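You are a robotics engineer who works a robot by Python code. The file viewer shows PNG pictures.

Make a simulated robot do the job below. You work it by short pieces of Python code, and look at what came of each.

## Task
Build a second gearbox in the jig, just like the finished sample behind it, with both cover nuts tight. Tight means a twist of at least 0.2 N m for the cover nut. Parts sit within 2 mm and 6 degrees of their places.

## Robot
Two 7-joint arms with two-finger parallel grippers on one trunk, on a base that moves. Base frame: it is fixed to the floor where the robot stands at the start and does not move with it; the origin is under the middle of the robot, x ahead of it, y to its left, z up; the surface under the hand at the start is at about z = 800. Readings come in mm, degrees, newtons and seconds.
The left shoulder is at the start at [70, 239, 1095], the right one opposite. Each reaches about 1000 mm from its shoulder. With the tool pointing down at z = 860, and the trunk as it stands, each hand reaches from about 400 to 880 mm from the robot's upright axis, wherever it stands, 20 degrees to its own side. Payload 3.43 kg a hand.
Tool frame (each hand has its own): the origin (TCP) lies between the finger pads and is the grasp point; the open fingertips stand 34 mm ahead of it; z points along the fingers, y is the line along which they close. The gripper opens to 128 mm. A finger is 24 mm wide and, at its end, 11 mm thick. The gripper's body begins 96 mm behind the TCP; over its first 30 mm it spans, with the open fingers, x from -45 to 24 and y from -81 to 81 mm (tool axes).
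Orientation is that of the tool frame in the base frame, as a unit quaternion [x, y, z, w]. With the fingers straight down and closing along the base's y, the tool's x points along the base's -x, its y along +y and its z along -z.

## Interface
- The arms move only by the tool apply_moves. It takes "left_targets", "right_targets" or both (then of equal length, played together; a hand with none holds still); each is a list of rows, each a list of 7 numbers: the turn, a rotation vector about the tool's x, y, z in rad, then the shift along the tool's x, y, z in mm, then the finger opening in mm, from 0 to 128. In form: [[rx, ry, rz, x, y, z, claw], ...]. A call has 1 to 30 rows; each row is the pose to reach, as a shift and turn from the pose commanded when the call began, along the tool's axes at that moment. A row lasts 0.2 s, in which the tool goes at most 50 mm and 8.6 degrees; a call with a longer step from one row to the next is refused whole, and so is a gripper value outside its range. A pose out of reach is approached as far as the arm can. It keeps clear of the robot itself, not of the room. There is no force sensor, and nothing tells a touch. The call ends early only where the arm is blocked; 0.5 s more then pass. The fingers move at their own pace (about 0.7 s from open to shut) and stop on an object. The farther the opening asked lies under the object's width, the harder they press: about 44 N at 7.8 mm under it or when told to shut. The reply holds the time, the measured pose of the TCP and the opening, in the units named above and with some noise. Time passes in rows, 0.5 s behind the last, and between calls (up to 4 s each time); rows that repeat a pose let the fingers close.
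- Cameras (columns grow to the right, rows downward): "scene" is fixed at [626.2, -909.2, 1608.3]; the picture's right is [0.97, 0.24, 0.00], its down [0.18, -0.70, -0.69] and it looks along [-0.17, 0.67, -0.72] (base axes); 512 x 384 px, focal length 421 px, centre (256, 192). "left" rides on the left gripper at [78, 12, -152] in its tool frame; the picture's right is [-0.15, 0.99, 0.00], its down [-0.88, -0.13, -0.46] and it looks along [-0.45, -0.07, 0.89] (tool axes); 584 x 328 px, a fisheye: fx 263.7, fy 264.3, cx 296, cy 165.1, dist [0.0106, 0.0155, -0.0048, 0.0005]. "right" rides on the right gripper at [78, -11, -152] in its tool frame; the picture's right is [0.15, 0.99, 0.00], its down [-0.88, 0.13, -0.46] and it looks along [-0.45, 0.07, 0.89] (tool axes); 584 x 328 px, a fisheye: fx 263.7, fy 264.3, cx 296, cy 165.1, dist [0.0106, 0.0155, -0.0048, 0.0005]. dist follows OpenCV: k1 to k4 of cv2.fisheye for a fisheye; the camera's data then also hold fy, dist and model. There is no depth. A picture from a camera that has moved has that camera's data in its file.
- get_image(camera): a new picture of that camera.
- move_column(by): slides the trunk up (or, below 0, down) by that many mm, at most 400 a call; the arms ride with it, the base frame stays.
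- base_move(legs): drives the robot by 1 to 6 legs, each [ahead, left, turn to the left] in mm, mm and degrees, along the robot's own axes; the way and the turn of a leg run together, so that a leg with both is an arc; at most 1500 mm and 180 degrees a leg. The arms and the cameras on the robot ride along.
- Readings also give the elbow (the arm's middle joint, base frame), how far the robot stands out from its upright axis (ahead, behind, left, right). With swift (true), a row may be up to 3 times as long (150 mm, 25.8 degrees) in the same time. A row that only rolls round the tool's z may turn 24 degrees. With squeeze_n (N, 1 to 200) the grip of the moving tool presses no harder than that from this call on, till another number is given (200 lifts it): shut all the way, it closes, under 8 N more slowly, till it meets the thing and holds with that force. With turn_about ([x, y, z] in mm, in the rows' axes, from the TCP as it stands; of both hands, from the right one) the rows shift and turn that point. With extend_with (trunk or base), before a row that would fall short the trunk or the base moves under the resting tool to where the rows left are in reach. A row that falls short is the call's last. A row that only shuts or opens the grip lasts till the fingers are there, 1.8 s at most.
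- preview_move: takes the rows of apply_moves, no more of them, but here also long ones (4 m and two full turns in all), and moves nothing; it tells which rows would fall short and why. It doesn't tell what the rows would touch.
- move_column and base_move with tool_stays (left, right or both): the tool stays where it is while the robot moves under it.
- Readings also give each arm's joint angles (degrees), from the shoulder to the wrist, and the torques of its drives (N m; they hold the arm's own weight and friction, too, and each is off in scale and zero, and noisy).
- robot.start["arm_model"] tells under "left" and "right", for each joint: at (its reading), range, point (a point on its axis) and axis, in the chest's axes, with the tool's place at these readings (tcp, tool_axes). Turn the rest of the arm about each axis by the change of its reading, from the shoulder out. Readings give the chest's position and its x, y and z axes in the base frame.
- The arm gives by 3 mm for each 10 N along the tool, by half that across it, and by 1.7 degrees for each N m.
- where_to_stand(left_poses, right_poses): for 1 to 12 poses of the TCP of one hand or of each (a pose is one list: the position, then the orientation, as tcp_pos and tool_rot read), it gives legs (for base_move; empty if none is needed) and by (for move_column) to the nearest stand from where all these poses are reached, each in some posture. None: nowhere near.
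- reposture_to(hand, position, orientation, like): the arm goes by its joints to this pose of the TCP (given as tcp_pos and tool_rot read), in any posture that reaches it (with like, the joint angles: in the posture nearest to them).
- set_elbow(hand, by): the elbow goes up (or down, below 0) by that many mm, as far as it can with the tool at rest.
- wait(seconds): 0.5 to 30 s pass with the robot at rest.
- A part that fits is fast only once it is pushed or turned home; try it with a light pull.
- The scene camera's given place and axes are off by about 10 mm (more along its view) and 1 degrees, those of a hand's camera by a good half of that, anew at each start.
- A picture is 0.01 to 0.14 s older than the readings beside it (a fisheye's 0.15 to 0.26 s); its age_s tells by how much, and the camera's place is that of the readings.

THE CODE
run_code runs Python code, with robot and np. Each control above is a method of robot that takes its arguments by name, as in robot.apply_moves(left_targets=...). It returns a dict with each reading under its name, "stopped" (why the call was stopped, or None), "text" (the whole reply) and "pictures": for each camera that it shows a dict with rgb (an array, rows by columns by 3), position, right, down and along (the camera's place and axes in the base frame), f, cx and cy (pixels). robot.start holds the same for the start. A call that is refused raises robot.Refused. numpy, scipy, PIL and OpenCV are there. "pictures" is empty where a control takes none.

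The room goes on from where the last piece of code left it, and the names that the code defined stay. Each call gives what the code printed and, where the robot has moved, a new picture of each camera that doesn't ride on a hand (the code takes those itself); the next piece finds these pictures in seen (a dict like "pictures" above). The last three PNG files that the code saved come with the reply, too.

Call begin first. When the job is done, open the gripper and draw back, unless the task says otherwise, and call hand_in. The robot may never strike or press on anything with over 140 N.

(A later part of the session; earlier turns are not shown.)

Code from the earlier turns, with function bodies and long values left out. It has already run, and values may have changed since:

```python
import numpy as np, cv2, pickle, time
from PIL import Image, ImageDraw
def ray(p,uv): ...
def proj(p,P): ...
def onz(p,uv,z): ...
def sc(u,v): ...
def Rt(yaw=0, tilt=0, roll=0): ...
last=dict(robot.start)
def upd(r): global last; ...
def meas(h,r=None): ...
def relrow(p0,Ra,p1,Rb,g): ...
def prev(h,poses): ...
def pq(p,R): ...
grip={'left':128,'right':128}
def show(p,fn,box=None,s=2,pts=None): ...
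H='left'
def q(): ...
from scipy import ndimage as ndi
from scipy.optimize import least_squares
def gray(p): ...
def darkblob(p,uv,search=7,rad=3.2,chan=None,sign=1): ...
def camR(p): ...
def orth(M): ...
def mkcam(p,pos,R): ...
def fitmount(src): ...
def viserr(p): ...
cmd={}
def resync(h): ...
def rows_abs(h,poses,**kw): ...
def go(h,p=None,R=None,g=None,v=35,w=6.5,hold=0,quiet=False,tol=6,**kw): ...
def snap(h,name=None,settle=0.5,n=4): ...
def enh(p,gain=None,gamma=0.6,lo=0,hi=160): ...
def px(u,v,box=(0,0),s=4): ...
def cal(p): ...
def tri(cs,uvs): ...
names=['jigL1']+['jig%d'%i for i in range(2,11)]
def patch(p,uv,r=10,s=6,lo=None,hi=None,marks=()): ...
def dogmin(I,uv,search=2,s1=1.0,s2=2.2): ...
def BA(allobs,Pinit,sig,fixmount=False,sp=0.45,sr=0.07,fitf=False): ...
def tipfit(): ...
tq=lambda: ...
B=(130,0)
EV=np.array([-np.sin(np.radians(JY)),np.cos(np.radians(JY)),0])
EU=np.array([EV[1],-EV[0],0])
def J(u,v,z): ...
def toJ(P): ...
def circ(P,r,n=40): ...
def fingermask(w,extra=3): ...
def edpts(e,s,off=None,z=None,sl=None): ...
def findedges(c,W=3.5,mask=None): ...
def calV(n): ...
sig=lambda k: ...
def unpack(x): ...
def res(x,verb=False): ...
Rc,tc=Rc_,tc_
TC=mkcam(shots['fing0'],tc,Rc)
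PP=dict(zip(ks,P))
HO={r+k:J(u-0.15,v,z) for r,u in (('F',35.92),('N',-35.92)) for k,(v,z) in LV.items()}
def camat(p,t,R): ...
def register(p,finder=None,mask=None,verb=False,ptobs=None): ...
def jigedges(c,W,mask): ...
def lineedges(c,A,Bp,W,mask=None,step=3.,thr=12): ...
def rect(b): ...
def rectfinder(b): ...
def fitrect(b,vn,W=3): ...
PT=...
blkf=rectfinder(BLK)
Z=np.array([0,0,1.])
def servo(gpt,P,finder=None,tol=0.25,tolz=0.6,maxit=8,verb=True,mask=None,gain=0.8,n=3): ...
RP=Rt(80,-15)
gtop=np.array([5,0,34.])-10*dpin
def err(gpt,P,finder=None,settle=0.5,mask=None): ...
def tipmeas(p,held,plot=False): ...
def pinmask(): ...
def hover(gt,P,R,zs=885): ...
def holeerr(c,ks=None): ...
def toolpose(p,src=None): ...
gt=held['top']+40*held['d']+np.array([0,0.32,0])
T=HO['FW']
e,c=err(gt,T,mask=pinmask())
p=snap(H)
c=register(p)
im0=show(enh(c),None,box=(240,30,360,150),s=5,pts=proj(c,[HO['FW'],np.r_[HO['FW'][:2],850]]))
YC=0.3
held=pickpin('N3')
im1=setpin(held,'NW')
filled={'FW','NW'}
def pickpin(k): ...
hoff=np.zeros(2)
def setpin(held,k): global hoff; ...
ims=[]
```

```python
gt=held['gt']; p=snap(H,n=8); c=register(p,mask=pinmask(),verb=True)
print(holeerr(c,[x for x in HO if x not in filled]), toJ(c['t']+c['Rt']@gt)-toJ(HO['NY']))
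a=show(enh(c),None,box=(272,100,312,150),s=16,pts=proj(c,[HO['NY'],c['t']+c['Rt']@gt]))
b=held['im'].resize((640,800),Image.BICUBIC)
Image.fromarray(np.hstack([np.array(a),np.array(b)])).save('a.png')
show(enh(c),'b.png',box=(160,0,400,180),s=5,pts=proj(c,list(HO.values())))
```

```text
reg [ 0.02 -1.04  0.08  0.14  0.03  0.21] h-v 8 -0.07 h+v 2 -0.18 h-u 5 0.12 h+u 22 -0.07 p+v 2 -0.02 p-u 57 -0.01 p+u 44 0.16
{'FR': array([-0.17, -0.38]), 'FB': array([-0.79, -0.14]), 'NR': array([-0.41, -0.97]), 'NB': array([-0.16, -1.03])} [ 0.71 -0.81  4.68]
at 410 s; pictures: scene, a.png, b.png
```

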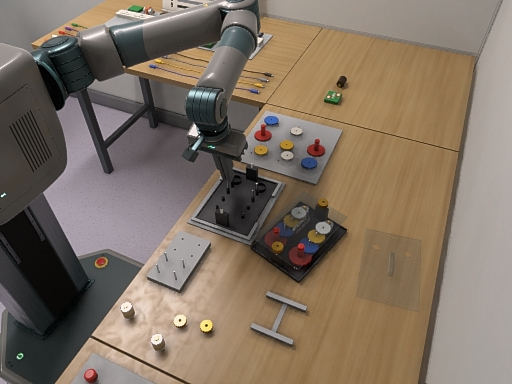

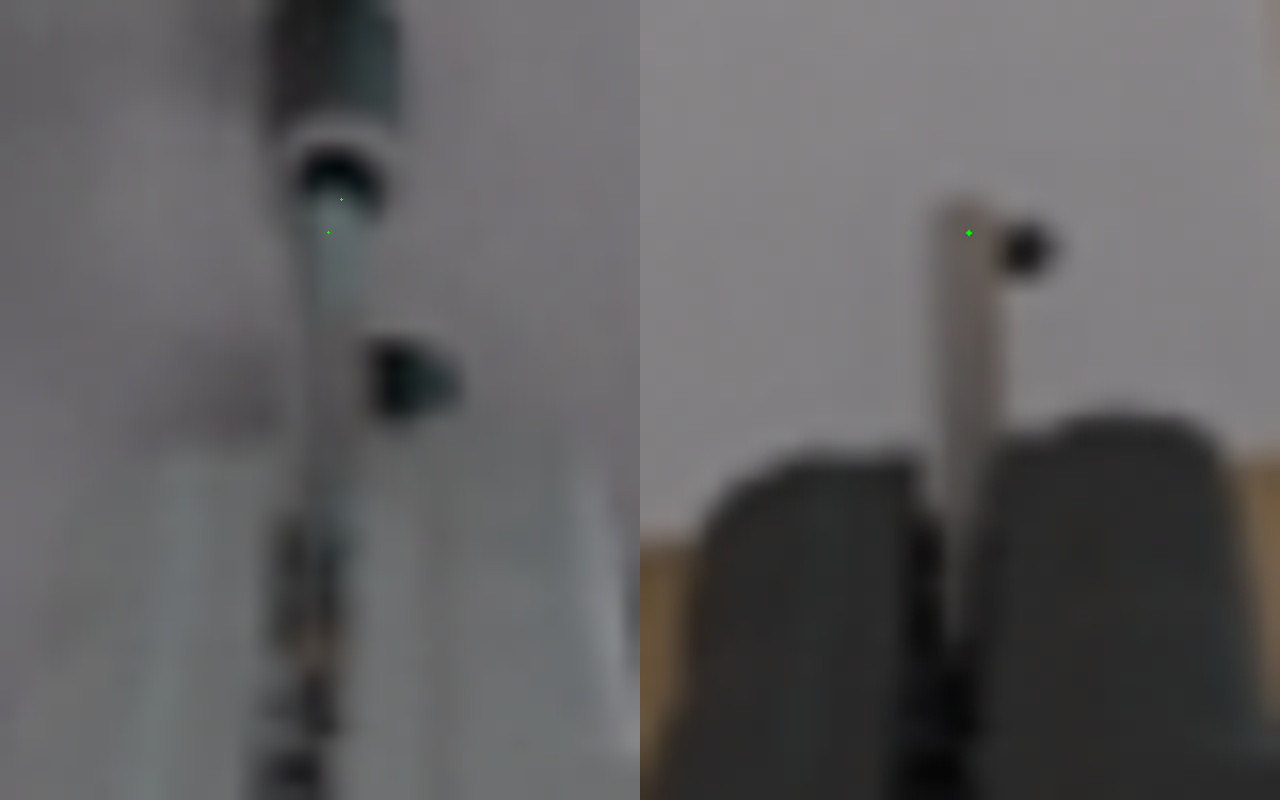

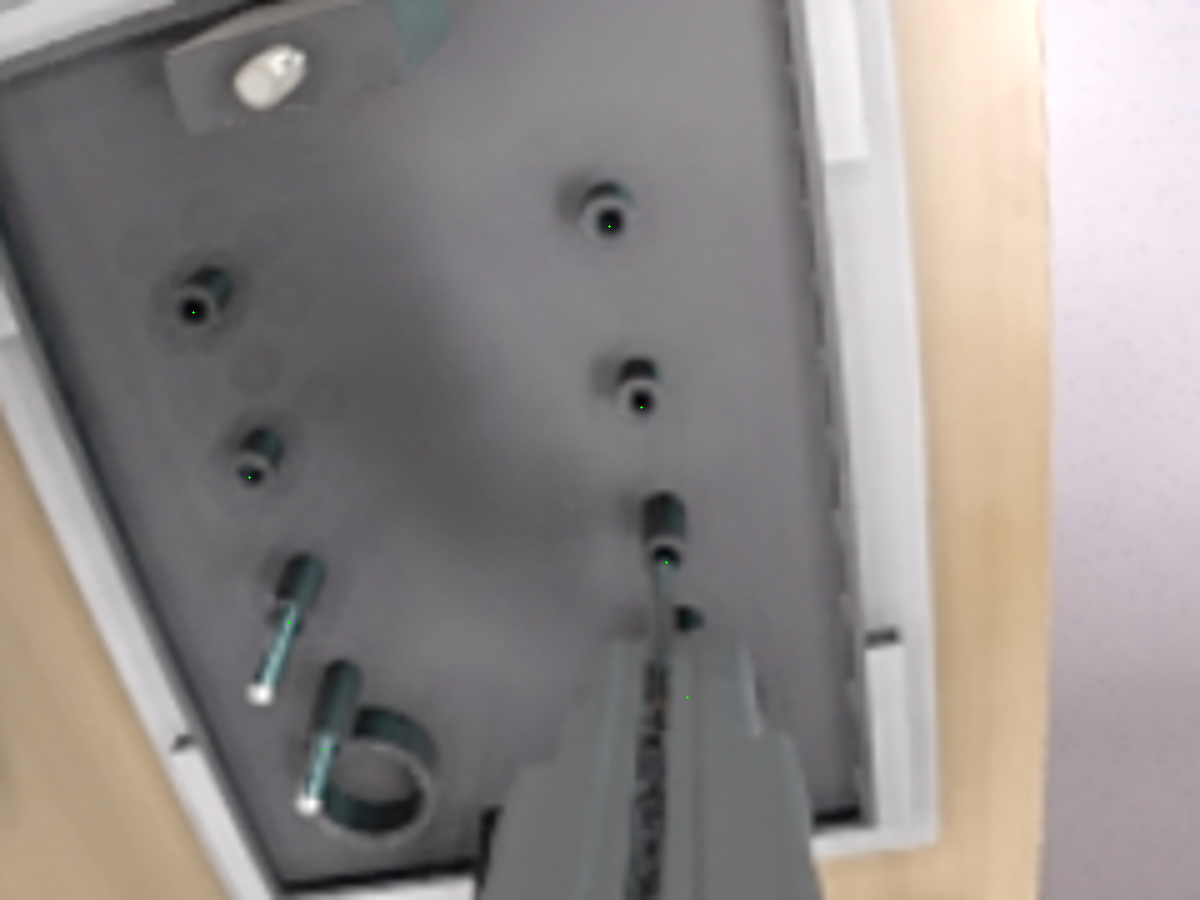

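```python
def wiggle(r=1.2,n=8,dz=0,turns=1):
    p0,Ra=cmd[H][0].copy(),cmd[H][1].copy()
    a=np.arange(n*turns+1)*2*np.pi/n
    poses=[(p0+r*(np.cos(t)*EU+np.sin(t)*EV)-dz*Z*i/len(a),Ra,grip[H]) for i,t in enumerate(a)]+[(p0-dz*Z,Ra,grip[H])]
    rows_abs(H,poses)
VB=0.5
def setpin(held,k,hov=True):
    global hoff
    gt=held['gt']; T=HO[k]+hoff[0]*EU+hoff[1]*EV
    if hov: hover(gt,T+10*Z,RP,zs=885)
    else: go(H,T+10*Z-RP@gt,v=5,quiet=True)
    c=servo(gt,T+10*Z,mask=pinmask(),tol=0.8,tolz=1,verb=False)
    I=np.log(gray(c)+5); b=dogmin(I,proj(c,T)); he=holeerr(c,[x for x in HO if x not in filled]); 
    own=(toJ(onz(c,b[0],T[2]))-toJ(HO[k]))[:2]; he[k]=own
    hoff=(np.median([v for x,v in he.items() if x[0]==k[0]],0)+own)/2; print('holes',he,hoff)
    assert np.abs(hoff).max()<1.5
    T=HO[k]+hoff[0]*EU+(hoff[1]+VB)*EV
    go(H,cmd[H][0]-8*Z+VB*EV,v=3,quiet=True)
    c=servo(gt,T+2*Z,mask=pinmask(),tol=0.22,gain=0.6,maxit=14,verb=False); print('aligned',c['e'])
    off=cmd[H][0]+cmd[H][1]@gt-(c['t']+c['Rt']@gt)
    def st():
        e,c=err(gt,T,mask=pinmask()); lag=e[2]-(cmd[H][0]+cmd[H][1]@gt-off-T)[2]; print(' ',e,'lag',round(lag,1)); return e,lag
    go(H,cmd[H][0]-6*Z,v=1.5,quiet=True)
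    e,lag=st()
    for r in (1.0,1.6):
        if e[2]>-2.5: wiggle(r); e,lag=st()
    if e[2]>-2.5:
        go(H,cmd[H][0]+9*Z,v=3,quiet=True); raise RuntimeError('did not enter')
    zc=(cmd[H][0]+cmd[H][1]@gt-off)[2]
    go(H,cmd[H][0]-(zc-806.5)*Z,v=2.5,quiet=True,tol=10)
    e,c=err(gt,T,mask=pinmask()); print('bottom z',e[2]+T[2],e,tq())
    assert abs(e[2]+T[2]-810)<1.0
    go(H,cmd[H][0]+2.5*Z,v=2,quiet=True)
    go(H,g=18,hold=1,quiet=True); go(H,cmd[H][0]+40*Z,v=10,quiet=True); filled.add(k)
    p=snap(H); c=register(p); return show(enh(c),None,box=(250,40,340,140),s=4,pts=proj(c,[HO[k],np.r_[HO[k][:2],850]]))
ims=[np.array(setpin(held,'NY',hov=False))]
for a,b in (('F1','FB'),('N1','NB')):
    held=pickpin(a); ims.append(np.array(held['im'])); ims.append(np.array(setpin(held,b)))
    Image.fromarray(np.hstack(ims)).save('a.png')
```

```text
holes {'FR': array([-0.37, -0.24]), 'FB': array([-0.46, -0.32]), 'NR': array([ 0.02, -0.85]), 'NB': array([-0.63, -0.88]), 'NY': array([-0.41, -1.03])} [-0.41 -0.95]
aligned [ 0.09 -0.56  0.37]
  [ 0.37  0.61 -4.24] lag -0.6
bottom z 809.7829343231417 [  0.04   0.43 -17.52] [17.74 -4.49  3.69 -0.31  0.36 -0.8   0.79]
grasp err [-0.28 -0.42 -0.89]
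closed [ 0.19 -0.79 -0.18] 2.5
held [ 1.6   0.32 24.38] 2.5
holes {'FR': array([-0.59, -0.18]), 'FB': array([-0.24, -0.44]), 'NR': array([-0.14, -0.32]), 'NB': array([ 0.  , -0.53])} [-0.32 -0.38]
aligned [ 0.01  0.01 -0.12]
  [-0.06 -0.14 -2.68] lag 1.4
bottom z 810.4202422340549 [  0.43  -0.24 -10.68] [19.25 -3.53  4.55 -0.51 -0.18 -1.37  0.61]
grasp err [0.32 0.11 0.57]
closed [ 0.59 -0.06  0.08] 2.2
held [ 2.37  0.32 24.44] 2.2
holes {'FR': array([-0.05, -0.3 ]), 'NR': array([-0.01, -0.57]), 'NB': array([-0.26, -0.55])} [-0.2  -0.55]
aligned [0.08 0.11 0.34]
  [ 0.13 -0.5  -4.02] lag -0.4
bottom z 810.5141526109583 [  0.01  -0.48 -10.59] [14.22 -0.85  3.66 -0.46  0.73 -1.15  0.52]
at 516 s; pictures: scene, a.png
```

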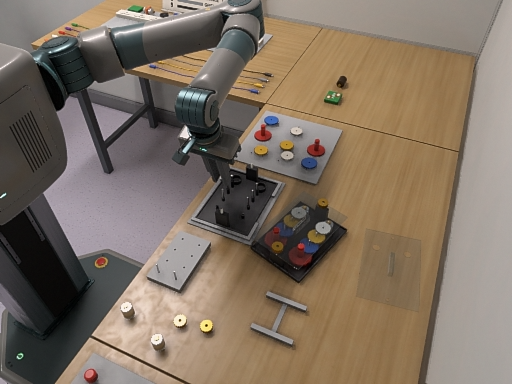

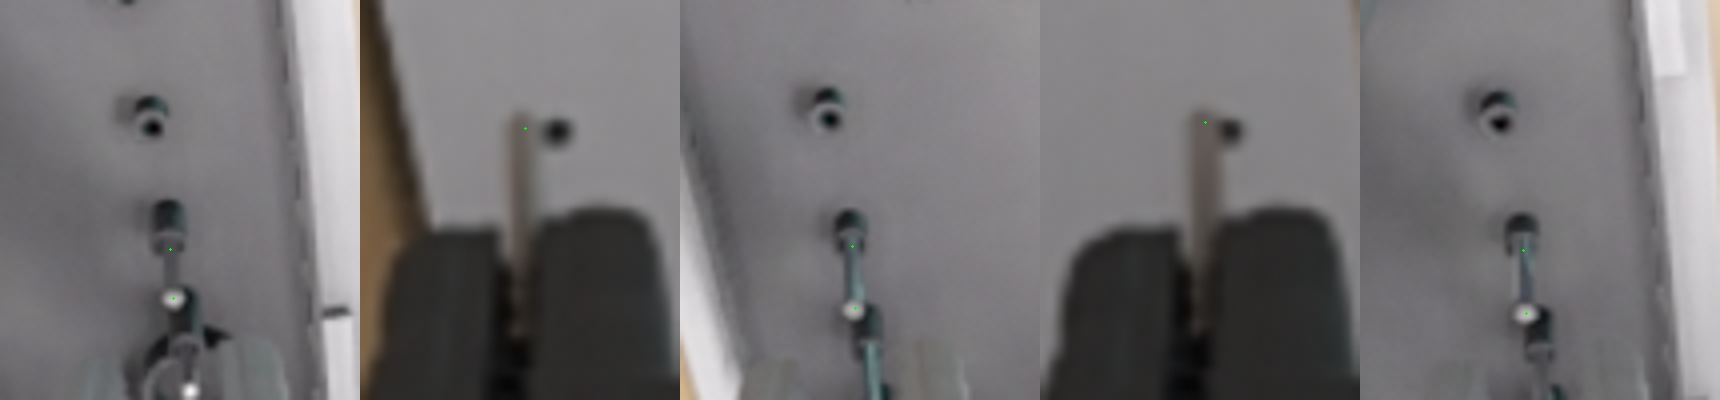

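```python
VB=0.25
ims=[]
for a,b in (('F0','FR'),('N0','NR')):
    held=pickpin(a); ims.append(np.array(held['im'])); ims.append(np.array(setpin(held,b)))
    Image.fromarray(np.hstack(ims)).save('a.png')
go(H,J(0,0,925),Rt(80,0),g=128)
p=snap(H,'pins_a'); c=register(p,verb=True); show(enh(c),'b.png',box=(150,0,450,240),s=4,pts=proj(c,[np.r_[HO[k][:2],850] for k in HO]))
```

```text
grasp err [-0.24  0.03  0.09]
closed [ 0.04 -0.73  0.91] 2.4
held [ 1.94  0.32 25.41] 2.4
holes {'NR': array([-0.24, -0.56]), 'FR': array([-0.13, -0.46])} [-0.13 -0.46]
aligned [-0.02 -0.05 -0.3 ]
  [ 0.32  0.33 -4.5 ] lag -0.2
bottom z 809.9855290853372 [  0.12   0.25 -11.01] [18.88 -4.15  4.94  0.07  0.49 -1.54  0.64]
grasp err [ 0.13 -0.07 -0.31]
closed [ 0.22 -0.31 -0.01] 2.6
held [ 2.11  0.32 24.41] 2.6
holes {'NR': array([-0.23, -0.49])} [-0.23 -0.49]
aligned [0.16 0.   0.36]
  [ 0.5  0.9 -3.5] lag 0.1
bottom z 809.6814502395689 [  0.36   0.41 -11.32] [17.52 -1.9   4.56 -1.97 -0.15 -0.98  0.58]
left at [ 405.2 -205.5  921.9] err [ 0.18 -0.46 -3.1 ] ang [-0.07  0.09 -0.14] w 128.1
reg [-0.39 -0.17  1.49  0.    0.03 -0.01] h-v 26 -0.01 h+v 26 -0.08 h-u 22 0.12 h+u 22 0.02 p-v 16 -0.03 p+v 32 0.01 p-u 48 -0.01 p+u 58 0.03
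at 591 s; pictures: scene, a.png, b.png
```

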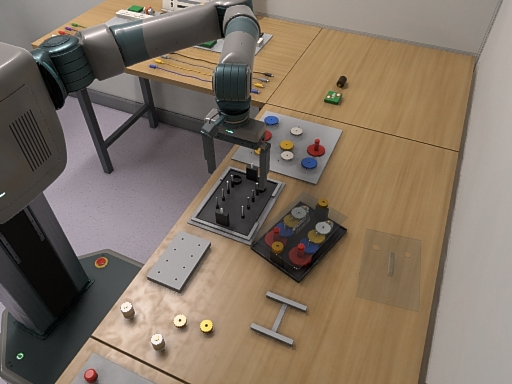

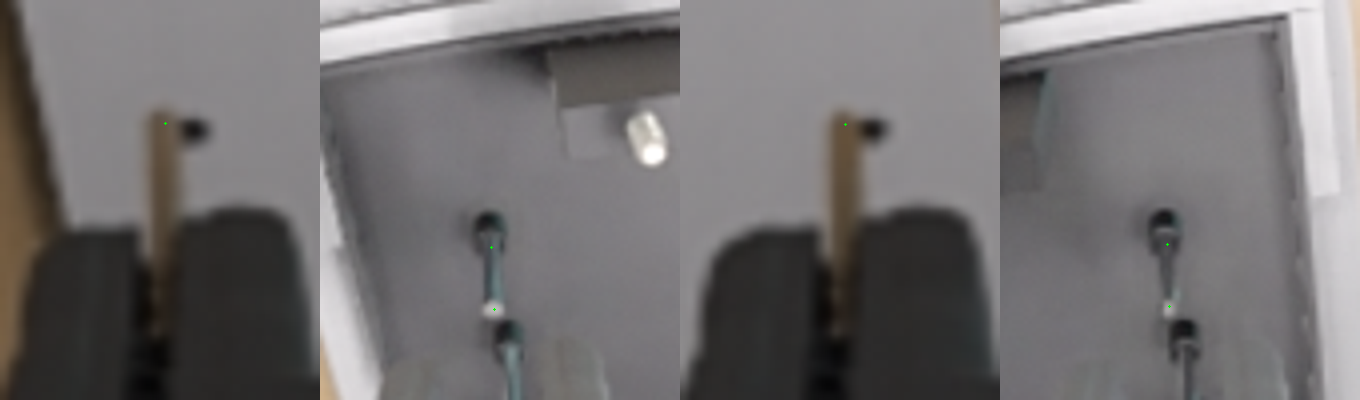

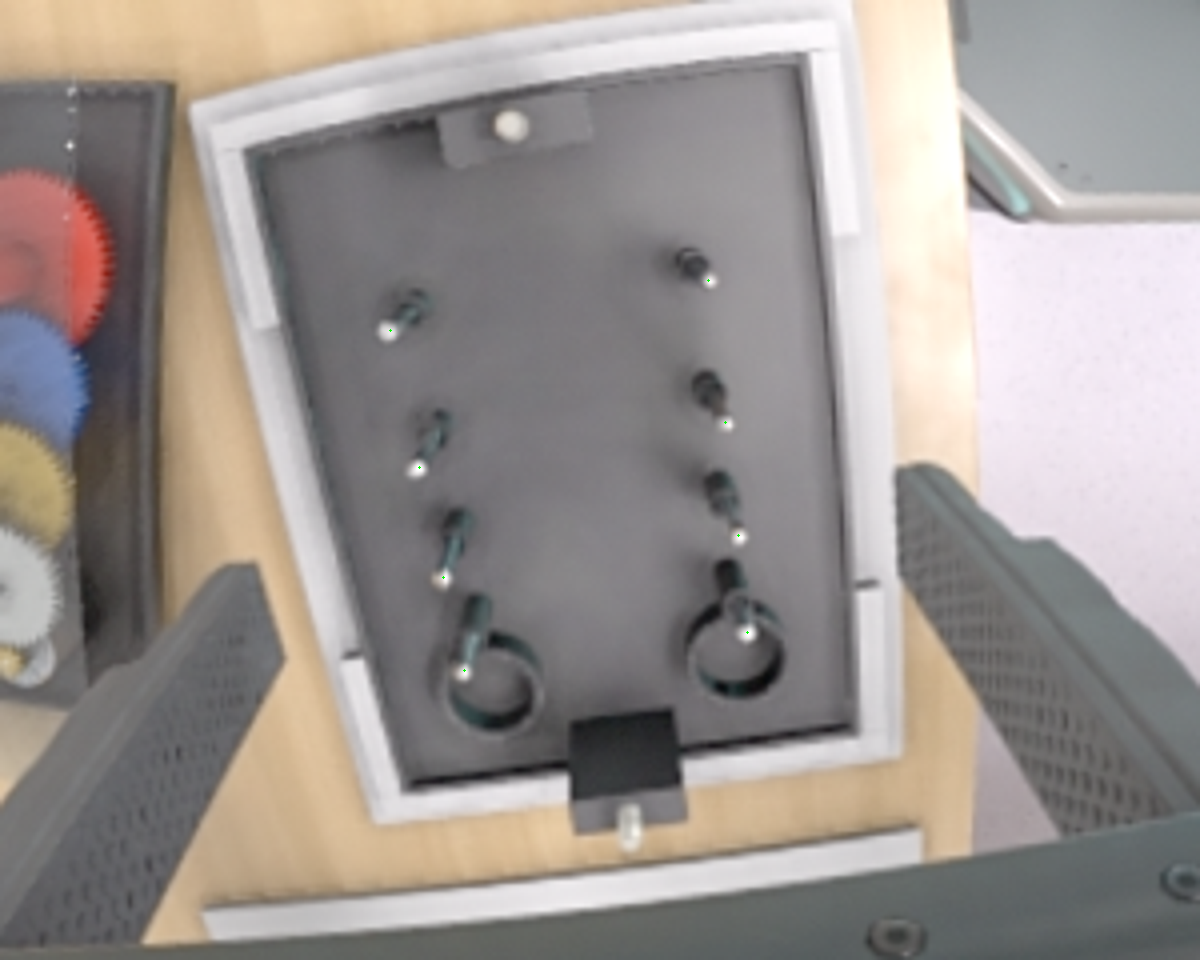

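```python
for uv in [(572,802),(687,788),(576,834),(688,819),(436,116),(588,93),(446,167),(592,140)]: print(toJ(onz(c,px(*uv,box=(150,0)),851)))
def brightspot(c,P,search=2.5):
    b=dogmin(-np.log(gray(c)+20),proj(c,P),search=int(np.ceil(search)),s1=1.2,s2=2.6)
    return None if b is None else (onz(c,b[0],P[2]),b[1])
for k in HO:
    b=brightspot(c,np.r_[HO[k][:2],850]); print(k,toJ(b[0])-toJ(HO[k]),b[1])
# ring rims in the earlier survey: maximise the brightness of the rim's top face
from scipy.optimize import minimize
cs=[calV(n) for n in names]
for u in (36,-36):
    def score(x):
        s=0
        for cc in cs:
            G=np.log(gray(cc)+5); mk=fingermask(cc['w'])
            def smp(r):
                uv=proj(cc,circ(J(x[0],x[1],x[2]),r,90)); return ndi.map_coordinates(G,[uv[:,1],uv[:,0]],order=1),mk[np.clip(uv[:,1].astype(int),0,327),uv[:,0].astype(int)]
            a,m=smp(x[3]); b1,_=smp(x[3]-1.8); b2,_=smp(x[3]+1.8)
            s+=((a-(b1+b2)/2)*~m).sum()
        return -s
    r=minimize(score,[u,62.9,820,13.7],method='Nelder-Mead',options=dict(initial_simplex=np.array([u,62.9,820,13.7])+np.vstack([np.zeros(4),np.eye(4)*0.7]),xatol=0.02,fatol=0.05)); print(r.x,r.fun)
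RM=Rt(80,-10); dm=RM.T@(-Z); gm=np.array([0,YC,34.])-11*dm
MOT={'m1':np.r_[PP['Om1p'][:2],828.3],'m2':np.r_[PP['Om2p'][:2],828.3]}; print(PP['Om1p'],PP['Om2p'])
go(H,g=55,quiet=True)
hover(gm,MOT['m1']+30*Z,RM,zs=900); print(q())
p=snap(H); c=cal(p); show(c,'a.png',box=(240,60,350,170),s=9,pts=proj(c,np.vstack([circ(MOT['m1'],11.9),PP['Om1p']])))
```

```text
[ 15.08  82.77 851.  ]
[-16.13  82.94 851.  ]
[ 15.7   93.54 851.  ]
[-15.36  93.18 851.  ]
[ 16.75 -92.49 851.  ]
[-15.96 -91.83 851.  ]
[ 16.57 -80.99 851.  ]
[-15.24 -81.51 851.  ]
FR [ 0.45  0.15 29.  ] 0.43250346
FB [ 0.42  0.38 28.9 ] 0.4641549
FY [-0.19  0.51 22.7 ] 0.42609963
FW [ 0.29  0.65 16.4 ] 0.44735286
NR [-0.31  0.04 29.  ] 0.3134336
NB [-0.22  0.56 28.9 ] 0.2746075
NY [-0.33  0.61 22.7 ] 0.350087
NW [-0.07  0.4  16.4 ] 0.51903427
[ 35.97  62.62 821.56  13.66] -237.98265075683594
[-35.72  62.52 821.22  13.76] -271.8616027832031
[ 268.46 -564.69  836.13] [ 356.79 -612.61  837.32]
[96.8, -4.3, -96.5, 102.7, -82.1, 91.1, 17.4]
at 598 s; pictures: scene, a.png
```

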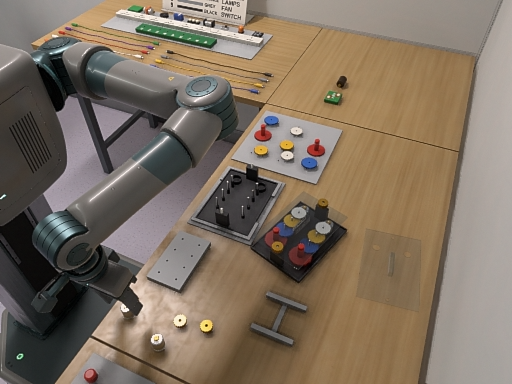

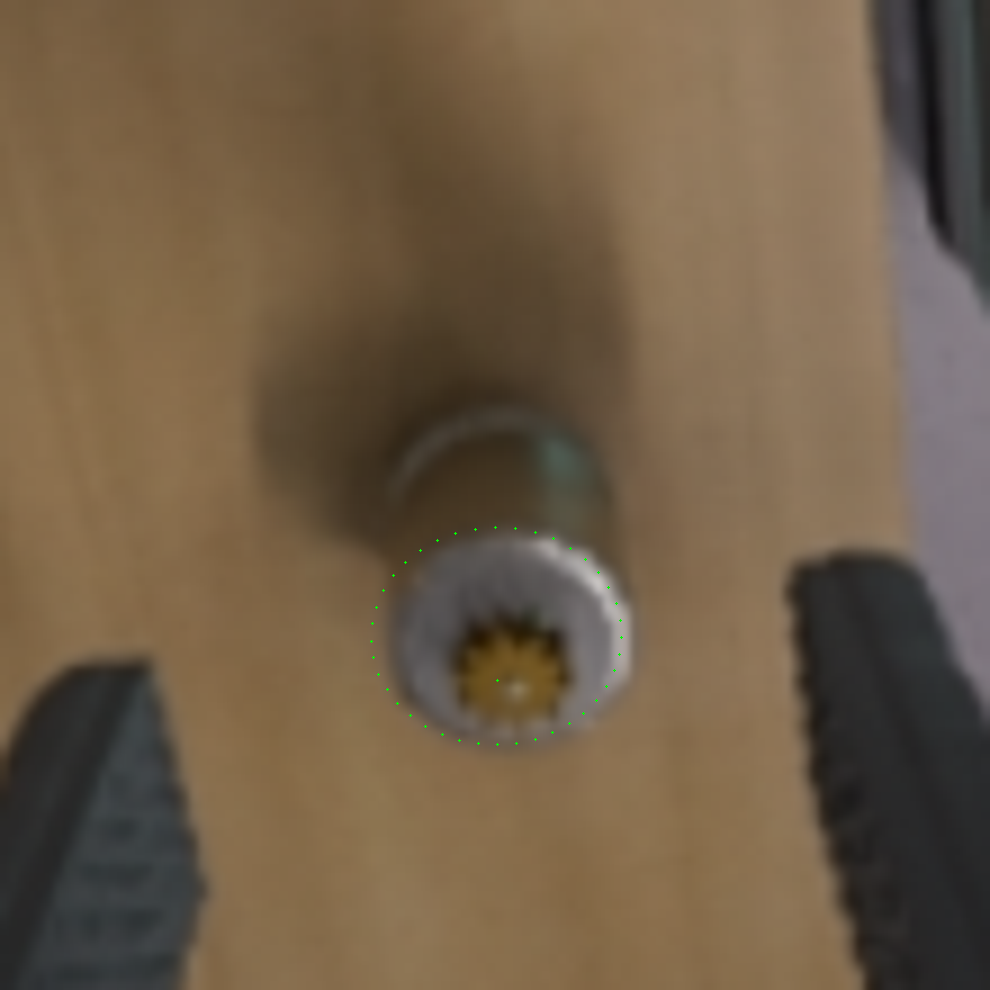

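```python
gm=np.array([0,YC,34.])-10*dm
HP=8.5
def motor_tip(c,P):
    uv=proj(c,P); F=c['f32']; br=np.clip((F[...,0]-F[...,2])/(F[...,0]+F[...,2]+1)-0.36,0,None)
    yy,xx=np.mgrid[:328,:584]; m=np.hypot(xx-uv[0],yy-uv[1])<9
    b=dogmin(-np.log(F[...,2]+20),uv,search=3,s1=0.8,s2=1.8)
    return b
def servo_obj(gpt,dz,det,P,tol=0.4,maxit=8,gain=0.7,tolz=0.8):
    """det(c,P)->world point as seen from this picture; bring gpt to that point + dz"""
    for it in range(maxit):
        p=snap(H,n=3); c=cal(p); P=det(c,P)
        e=c['t']+c['Rt']@gpt-(P+dz*Z); print('  obj',toJ(P),'e',np.array([e@EU,e@EV,e[2]]))
        if (np.hypot(*e[:2])<tol and abs(e[2])<tolz) or it==maxit-1: break
        go(H,cmd[H][0]-gain*e,quiet=True)
    return c,P
def detmot(c,P):
    b=motor_tip(c,P+HP*Z); return onz(c,b[0],P[2]+HP)-HP*Z
def pickmotor(P):
    c,P=servo_obj(gm,30,detmot,P,tol=1.0,tolz=1.5)
    go(H,cmd[H][0]-30*Z,v=8,quiet=True)
    c,P=servo_obj(gm,0,detmot,P,tol=0.6)
    go(H,g=30,quiet=True); go(H,g=0,hold=3,quiet=True,squeeze_n=30)
    p=snap(H); c=cal(p); P=detmot(c,P); top=c['Rt'].T@(P-c['t']); print('closed',p['w'],top)
    im=show(c,None,box=(260,95,330,165),s=9,pts=proj(c,np.vstack([circ(P,11.9),P+HP*Z])))
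    go(H,cmd[H][0]+60*Z,v=12,quiet=True)
    p=snap(H); b=motor_tip(mkcam(p,tc,Rc),top-HP*dm); print('tip px',b[0],proj(TC,top-HP*dm),p['w'])
    im2=show(p,None,box=(260,95,330,165),s=9,pts=proj(TC,[top-HP*dm]))
    Image.fromarray(np.hstack([np.array(im),np.array(im2)])).save('a.png')
    return top
mtop=pickmotor(MOT['m1'])
```

```text
obj [ -73.09 -377.2   828.3 ] e [ 1.84 -2.2  -1.81]
  obj [ -72.15 -377.1   828.3 ] e [ 0.31  0.12 -1.12]
  obj [ -73.41 -376.76  828.3 ] e [ 0.4  -0.78 -0.9 ]
  obj [ -73.11 -377.27  828.3 ] e [ 0.58 -0.03  0.5 ]
closed 22.0 [-1.8   0.61 25.45]
tip px [294.57 153.  ] [294.57 152.95] 22.0
at 607 s; pictures: scene, a.png
```

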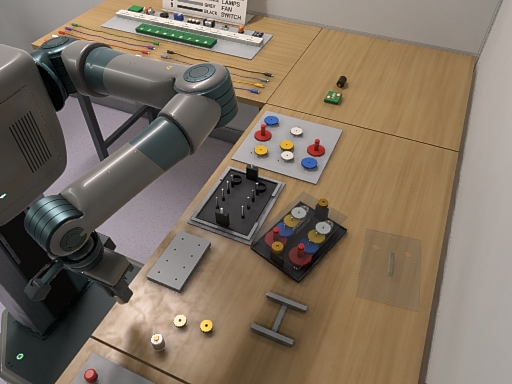

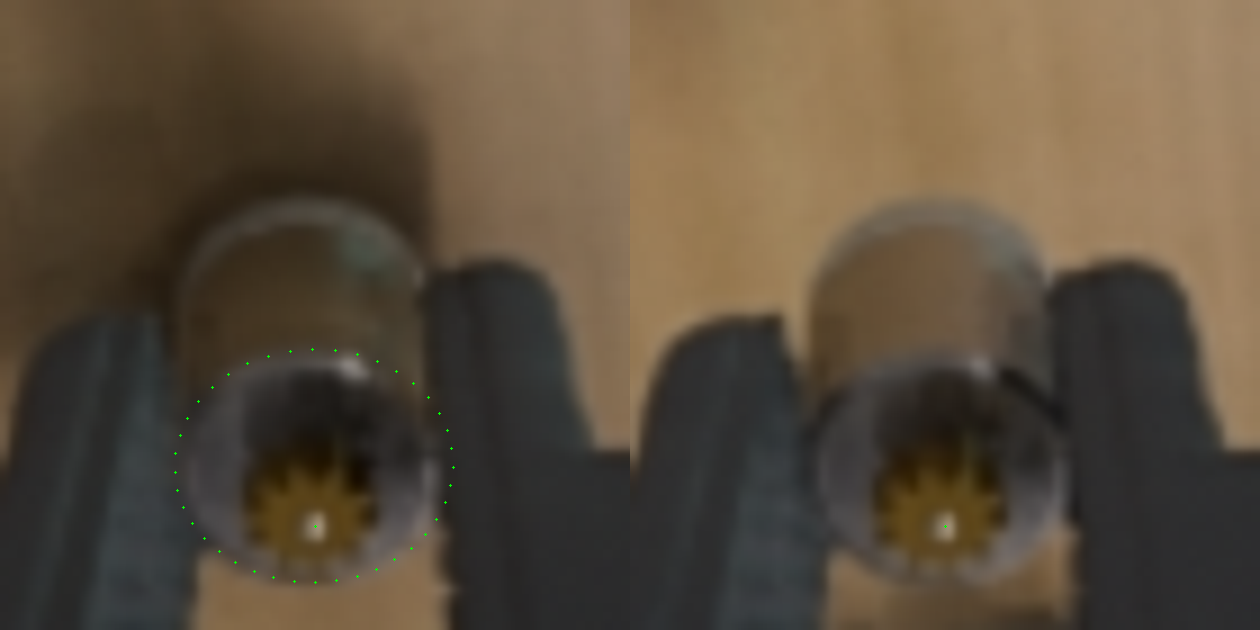

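```python
def ringfit(c,P):
    G=np.log(gray(c)+5); mk=fingermask(c['w'])|partmask(20,(292,140))
    def score(x):
        def smp(r):
            uv=proj(c,circ(P+x[0]*EU+x[1]*EV,r,90)); return ndi.map_coordinates(G,[uv[:,1],uv[:,0]],order=1),mk[np.clip(uv[:,1].astype(int),0,327),uv[:,0].astype(int)]
        a,m=smp(13.7); b1,_=smp(11.9); b2,_=smp(15.5)
        return -((a-(b1+b2)/2)*~m).sum()
    g=np.arange(-1.5,1.51,0.1); Sx=np.array([[score((a,b)) for b in g] for a in g]); i,j=np.unravel_index(Sx.argmin(),Sx.shape)
    return g[i],g[j],Sx.min()
def partmask(r,ctr=(292,140)):
    m=np.zeros((328,584),np.uint8); cv2.circle(m,ctr,r,1,-1); return m>0
def setmotor(mtop,u):
    gb=mtop+28.3*dm; gb[1]=0.3
    T=J(u,62.55,821.4); mk=partmask(28)
    hover(gb,T+50*Z,RM,zs=885)
    c=servo(gb,T+50*Z,mask=mk,tol=1,tolz=1.5,verb=False); r=ringfit(c,T); print('ring',r)
    ims=[show(enh(c),None,box=(255,70,335,170),s=6,pts=proj(c,circ(T+r[0]*EU+r[1]*EV,13.7)))]
    T=T+r[0]*EU+r[1]*EV
    go(H,cmd[H][0]-47*Z+r[0]*EU+r[1]*EV,v=8,quiet=True)
    c=servo(gb,T+3*Z,mask=mk,tol=0.25,gain=0.6,maxit=12,verb=False); print('aligned',c['e'])
    ims.append(show(enh(c),None,box=(255,70,335,170),s=6,pts=proj(c,circ(T,13.7))))
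    off=cmd[H][0]+cmd[H][1]@gb-(c['t']+c['Rt']@gb)
    def st():
        e,c=err(gb,T,mask=mk); lag=e[2]-(cmd[H][0]+cmd[H][1]@gb-off-T)[2]; print(' ',e,'z',round(e[2]+T[2],1),'lag',round(lag,1),c['w'],tq()); return e,lag,c
    go(H,cmd[H][0]-7*Z,v=1.5,quiet=True); e,lag,c=st()
    for rr in (1.0,1.6):
        if e[2]>-2.5: wiggle(rr); e,lag,c=st()
    if e[2]>-2.5:
        go(H,cmd[H][0]+9*Z,v=3,quiet=True); raise RuntimeError('did not enter')
    for dz in (4,4,2,2,2,2):
        go(H,cmd[H][0]-dz*Z,v=2,quiet=True,tol=10); e,lag,c=st()
        if lag>3.5: break
    ims.append(show(enh(c),None,box=(255,70,335,170),s=6))
    Image.fromarray(np.hstack([np.array(i) for i in ims])).save('a.png')
    return st
st=setmotor(mtop,35.9)
```

```text
ring (np.float64(1.3322676295501878e-15), np.float64(0.3000000000000016), np.float32(-26.002413))
aligned [ 0.11  0.19 -0.29]
  [ 0.21 -0.33 -5.03] z 816.4 lag -0.7 22.0 [20.39 -3.3   7.96 -1.21  0.08 -0.22  0.59]
  [ 1.06  0.03 -8.4 ] z 813.0 lag -0.1 22.0 [18.94 -2.53  7.1  -0.56  0.01 -0.18  0.69]
  [  0.32  -0.41 -11.9 ] z 809.5 lag 0.4 22.0 [19.95 -2.85  6.14  0.11  0.19 -0.73  0.72]
  [  0.4   -0.43 -12.04] z 809.4 lag 2.2 22.0 [17.26 -2.13  6.05  0.03  0.49 -0.6   0.6 ]
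  [  0.37  -0.43 -12.21] z 809.2 lag 4.1 22.1 [14.41 -3.11  4.48 -0.89  0.58 -1.01  0.59]
at 632 s; pictures: scene, a.png
```

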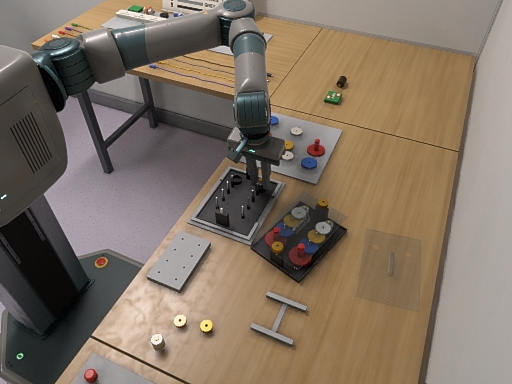

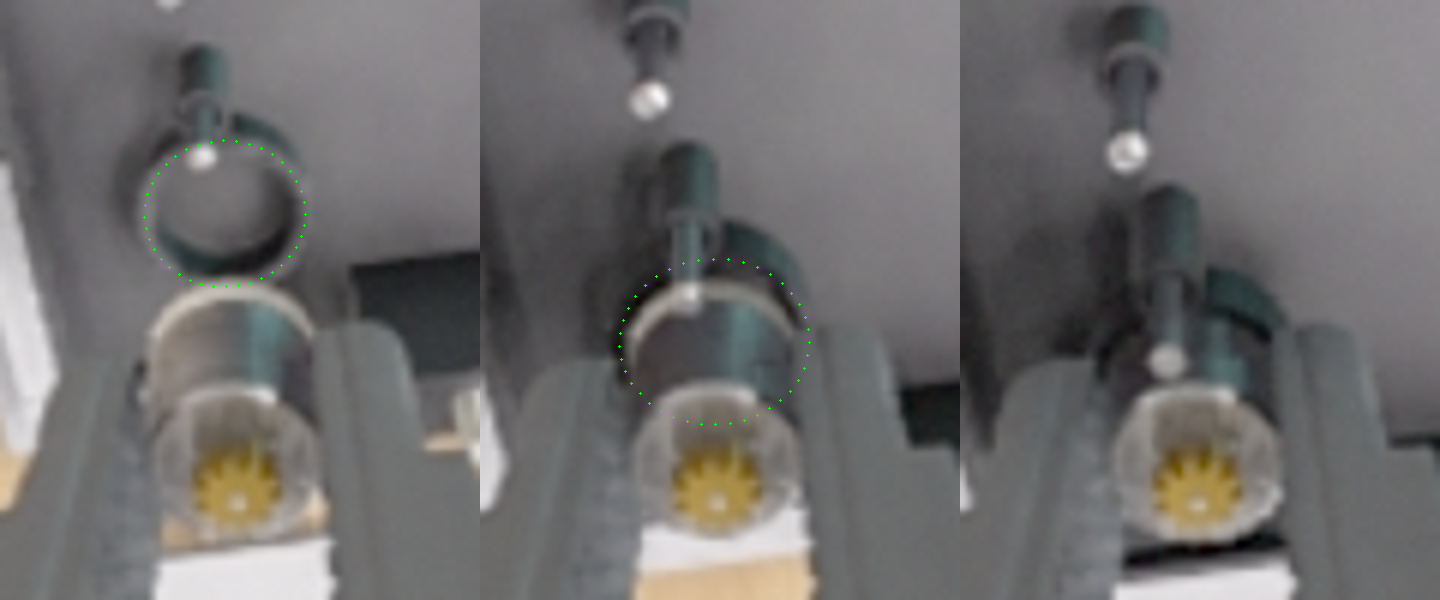

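```python
def release(g,up=45,back=3):
    go(H,cmd[H][0]+back*Z,v=2,quiet=True,tol=10); go(H,g=g,hold=1,quiet=True); go(H,cmd[H][0]+up*Z,v=10,quiet=True)
release(34)
go(H,cmd[H][0]+25*Z,g=50,quiet=True)
hover(gm,MOT['m2']+30*Z,RM,zs=905); print(q())
mtop=pickmotor(MOT['m2'])
import shutil; shutil.copy('a.png','b.png')
assert 20<last['left_gripper_width']<24
st=setmotor(mtop,-35.9)
```

```text
[95.5, -7.6, -96.4, 82.3, -83.5, 93.4, 0.6]
  obj [  22.47 -410.22  828.3 ] e [ 0.88 -0.53 -0.88]
  obj [  22.77 -409.34  828.3 ] e [ 0.28 -0.56  1.18]
  obj [  23.54 -409.47  828.3 ] e [ 1.16 -1.37 -0.55]
  obj [  22.88 -409.86  828.3 ] e [ 0.35 -0.15  0.07]
closed 22.4 [-2.29  0.75 24.25]
tip px [294.73 154.55] [294.83 154.2 ] 22.4
ring (np.float64(1.3322676295501878e-15), np.float64(0.10000000000000142), np.float32(-25.05575))
aligned [0.44 0.08 0.14]
  [ 0.21 -0.18 -3.09] z 818.3 lag 0.8 22.4 [18.07 -2.36  6.53 -1.02  0.07  0.01  0.55]
  [ 0.02 -0.46 -6.54] z 814.9 lag 1.3 22.4 [16.06 -1.91  5.94 -0.7   0.13 -0.21  0.53]
  [  0.37  -0.61 -11.19] z 810.2 lag 0.7 22.4 [17.61 -1.5   7.51 -0.15 -0.17 -0.26  0.43]
  [  0.37  -0.57 -11.56] z 809.8 lag 2.3 22.4 [16.69 -2.3   5.33  0.07  0.24 -0.48  0.66]
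  [  0.37  -0.64 -11.62] z 809.8 lag 4.2 22.4 [15.93 -3.01  3.94 -0.81  0.32 -0.6   0.59]
at 679 s; pictures: scene, b.png, a.png
```

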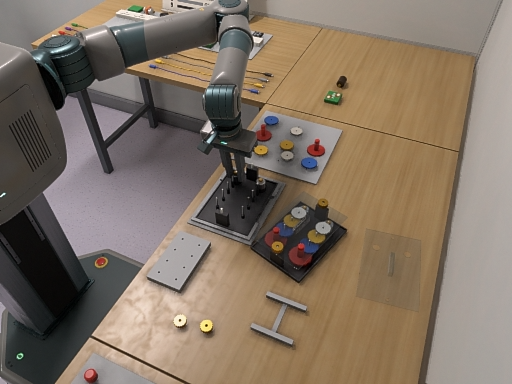

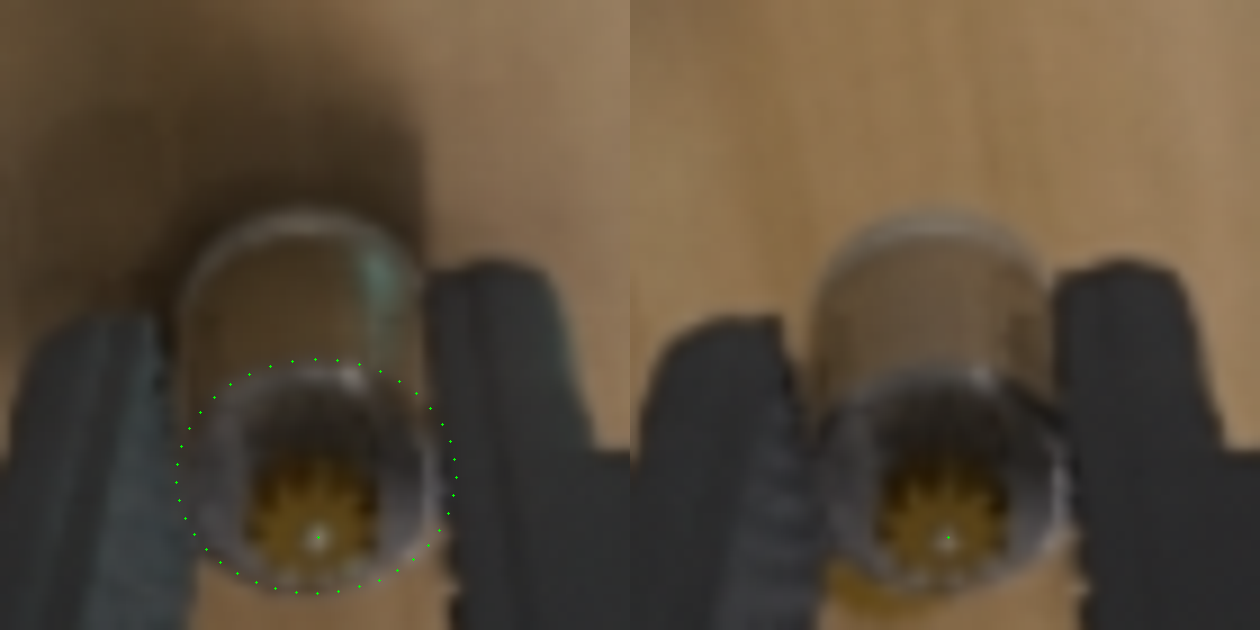

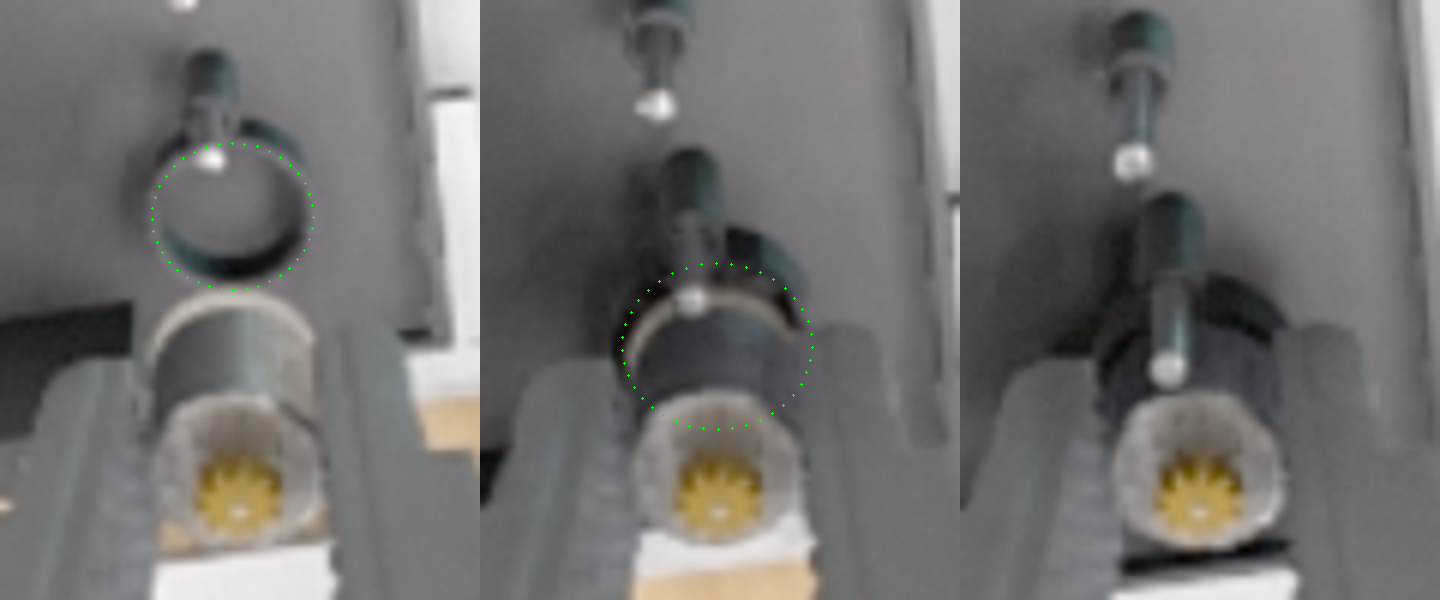

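```python
release(34)
go(H,J(0,10,925),Rt(80,0),g=100)
p=snap(H,'mots_a'); c=register(p,verb=True); show(enh(c),'b.png',box=(150,0,450,240),s=4,pts=proj(c,[np.r_[HO[k][:2],850] for k in HO]+[J(u,62.55,846) for u in (-35.9,35.9)]))
cV=lambda n: calV(n)
R1t,e=tri([cV('tray13'),cV('tray10'),cV('tray1'),cV('tray3')],[px(791,349,box=B),px(930,667,box=B),px(748,123,s=2.5),px(714,467,s=2.5)]); print(R1t,e)
R2t,e=tri([cV('tray13'),cV('tray1'),cV('tray3')],[px(776,853,box=B),px(807,495,s=2.5),px(630,62,s=2.5)]); print(R2t,e)
def chroma(F,col):
    r,g,b=F[...,0],F[...,1],F[...,2]; s=r+g+b+10
    return {'R':(r-g)/s,'B':(b-r)/s,'Y':(g-b)/s,'W':np.log(s)}[col]
def rimpts(c,P,r,col,th,angs=None,W=4,mask=None):
    """silhouette points of a wheel with top centre P, thickness th"""
    C=chroma(c['f32'],col); mk=fingermask(c['w'],2)
    if mask is not None: mk=mk|mask
    out=[]; t=np.arange(-W,W+.01,0.25)
    for a in (np.arange(0,360,8) if angs is None else angs):
        n=np.array([np.cos(np.radians(a)),np.sin(np.radians(a)),0]); front=(c['position']-P-r*n)@n>0
        aa=np.radians(a+np.linspace(-6,6,13)); nn=np.c_[np.cos(aa),np.sin(aa),0*aa]
        X=P-(th*Z if front else 0)+(r+t)[:,None,None]*nn[None]; uv=proj(c,X)
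        if uv.min()<2 or uv[...,0].max()>581 or uv[...,1].max()>325: continue
        if mk[np.round(uv[...,1]).astype(int),np.round(uv[...,0]).astype(int)].any(): continue
        pr=ndi.map_coordinates(C,[uv[...,1],uv[...,0]],order=1).mean(1)
        hi,lo=pr[:4].mean(),pr[-4:].mean()
        if hi-lo<0.12: continue
        rr=r-W+np.clip((pr-lo)/(hi-lo),0,1).sum()*0.25-0.125
        out.append((proj(c,P-(th*Z if front else 0)+rr*n),front))
    return out
def fitwheel(cs,P,r,col,th,free=(0,1),W=4,mask=None,verb=True):
    x=np.r_[P,r,th].astype(float); free=list(free)
    for it in range(3):
        O=[rimpts(c,x[:3],x[3],col,x[4],W=W,mask=mask) for c in cs]
        def res(y):
            xx=x.copy(); xx[free]=y; out=[]
            for c,o in zip(cs,O):
                if not o: continue
                uv=np.array([a[0] for a in o]); z=xx[2]-xx[4]*np.array([a[1] for a in o])
                X=np.atleast_2d(onz(c,uv,z)); out.append(np.hypot(*(X[:,:2]-xx[:2]).T)-xx[3])
            return np.concatenate(out)
        s=least_squares(res,x[free],loss='cauchy',f_scale=0.3); x[free]=s.x
    if verb: print('wheel',x,'n',len(s.fun),'mad',np.median(np.abs(s.fun)).round(2))
    return x
tv=[cV('tray%d'%i) for i in range(1,14)]
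GW={}
for k,P,r in [('R1',np.r_[R1t[:2],811],26),('R2',np.r_[R2t[:2],811],26),('B1',PP['B1'],22),('B2',PP['B2'],22),('Y1',PP['Y1'],20),('Y2',PP['Y2'],20)]:
    print(k,P); GW[k]=fitwheel(tv,P,r,k[0],5,free=range(5))
print(PP['W1'],PP['W2'])
```

```text
left at [ 406.6 -196.7  924.7] err [-0.16 -1.51 -0.3 ] ang [0.25 0.06 0.18] w 99.7
reg [-0.18  0.39  0.29  0.11 -0.    0.04] h-v 16 -0.00 h+v 26 -0.19 h-u 11 0.07 h+u 18 0.20 p-v 10 -0.05 p+v 31 0.03 p-u 40 0.01 p+u 40 -0.05
[404.53  73.54 845.28] [0.53 0.4  0.18 0.2 ]
[571.46  44.23 846.02] [0.29 0.24 0.46]
R1 [404.53  73.54 811.  ]
wheel [404.63  73.68 810.72  25.87   2.58] n 437 mad 0.19
R2 [571.46  44.23 811.  ]
wheel [571.64  44.38 811.1   25.55   3.37] n 420 mad 0.22
B1 [413.95 146.79 817.52]
wheel [414.2  146.59 816.39  22.19   2.35] n 367 mad 0.18
B2 [561.85 -22.59 818.18]
wheel [561.93 -22.56 817.43  21.75   3.47] n 426 mad 0.22
Y1 [417.01  -2.24 817.95]
wheel [417.37  -2.18 816.45  20.09   2.26] n 517 mad 0.18
Y2 [513.78  46.55 817.76]
wheel [514.11  46.51 817.05  19.7    2.81] n 360 mad 0.14
[500.64 109.8  818.02] [495.67  -7.76 818.  ]
at 684 s; pictures: scene, b.png
```

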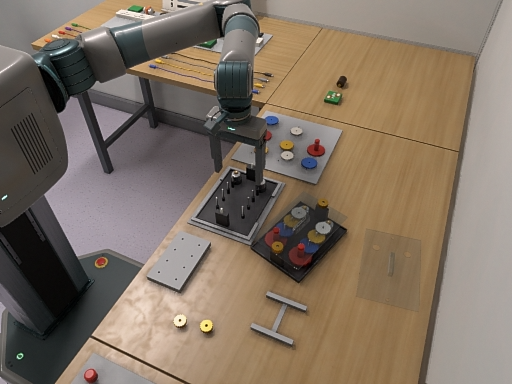

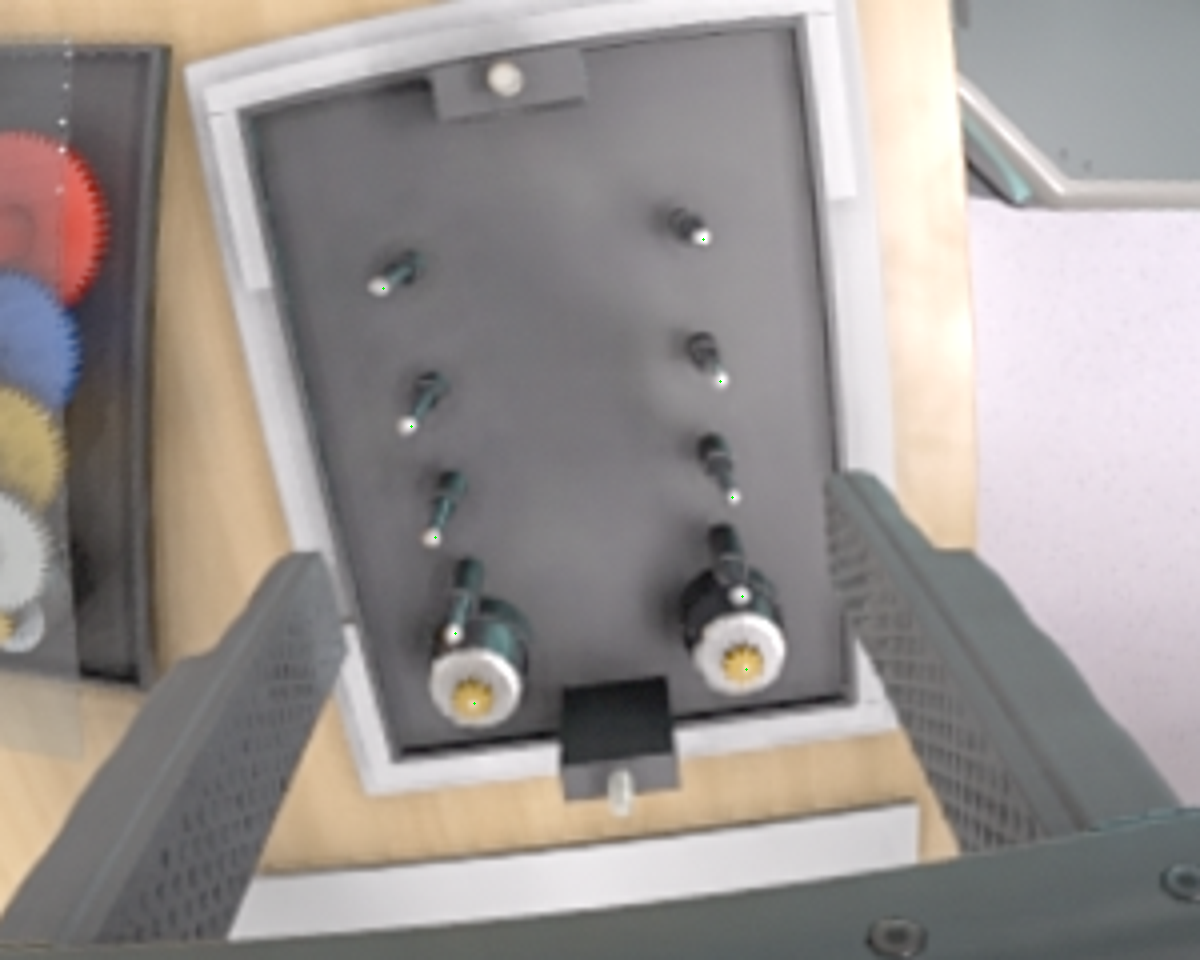

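```python
ca,e=tri([cV('tray1'),cV('tray2'),cV('tray13')],[px(497,113,s=2.5),px(966,18,s=2.5),px(141,143,box=B)]); print(ca,e,toJ(ca))
cb=onz(cV('tray1'),px(985,32,s=2.5),ca[2]); cc=onz(cV('tray2'),px(426,120,s=2.5),ca[2]); print(toJ(cb),toJ(cc))
ctr=(cb+cc)/2
TR,_=fitrect([ctr[0],ctr[1],-10,(toJ(cc)[0]-toJ(ca)[0])/2,(toJ(cb)[1]-toJ(ca)[1])/2,ca[2]],['tray%d'%i for i in range(1,14)],W=4)
trf=rectfinder(TR)
RG=Rt(80,0); 
gr=np.array([0,YC,34-14.])   # hub top in the tool
R1=np.r_[GW['R1'][:2],845.6]; R2=np.r_[GW['R2'][:2],845.6]
go(H,g=36,quiet=True)
hover(gr,R1+22*Z,RG,zs=915); print(q())
c=servo(gr,R1+22*Z,trf,tol=0.8,tolz=1)
show(c,'a.png',box=(230,40,360,180),s=7,pts=proj(c,np.vstack([circ(R1,7,16),circ(np.r_[R1[:2],812],25.7)])))
```

```text
[339.1  -45.38 805.64] [0.18 0.2  0.04] [-92.69 145.75 805.64]
[-93.   404.06 805.64] [164.   146.34 805.64]
rect [487.97  58.99  -9.93 129.19 129.21 804.95] rms 0.21897709594807832
[93.5, 87.0, -90.9, 114.1, -88.8, 92.3, -61.6]
  servo 0 e(u,v,z) [-0.11 -3.07 -0.72]
  servo 1 e(u,v,z) [ 0.18 -0.19  0.24]
at 694 s; pictures: scene, a.png
```

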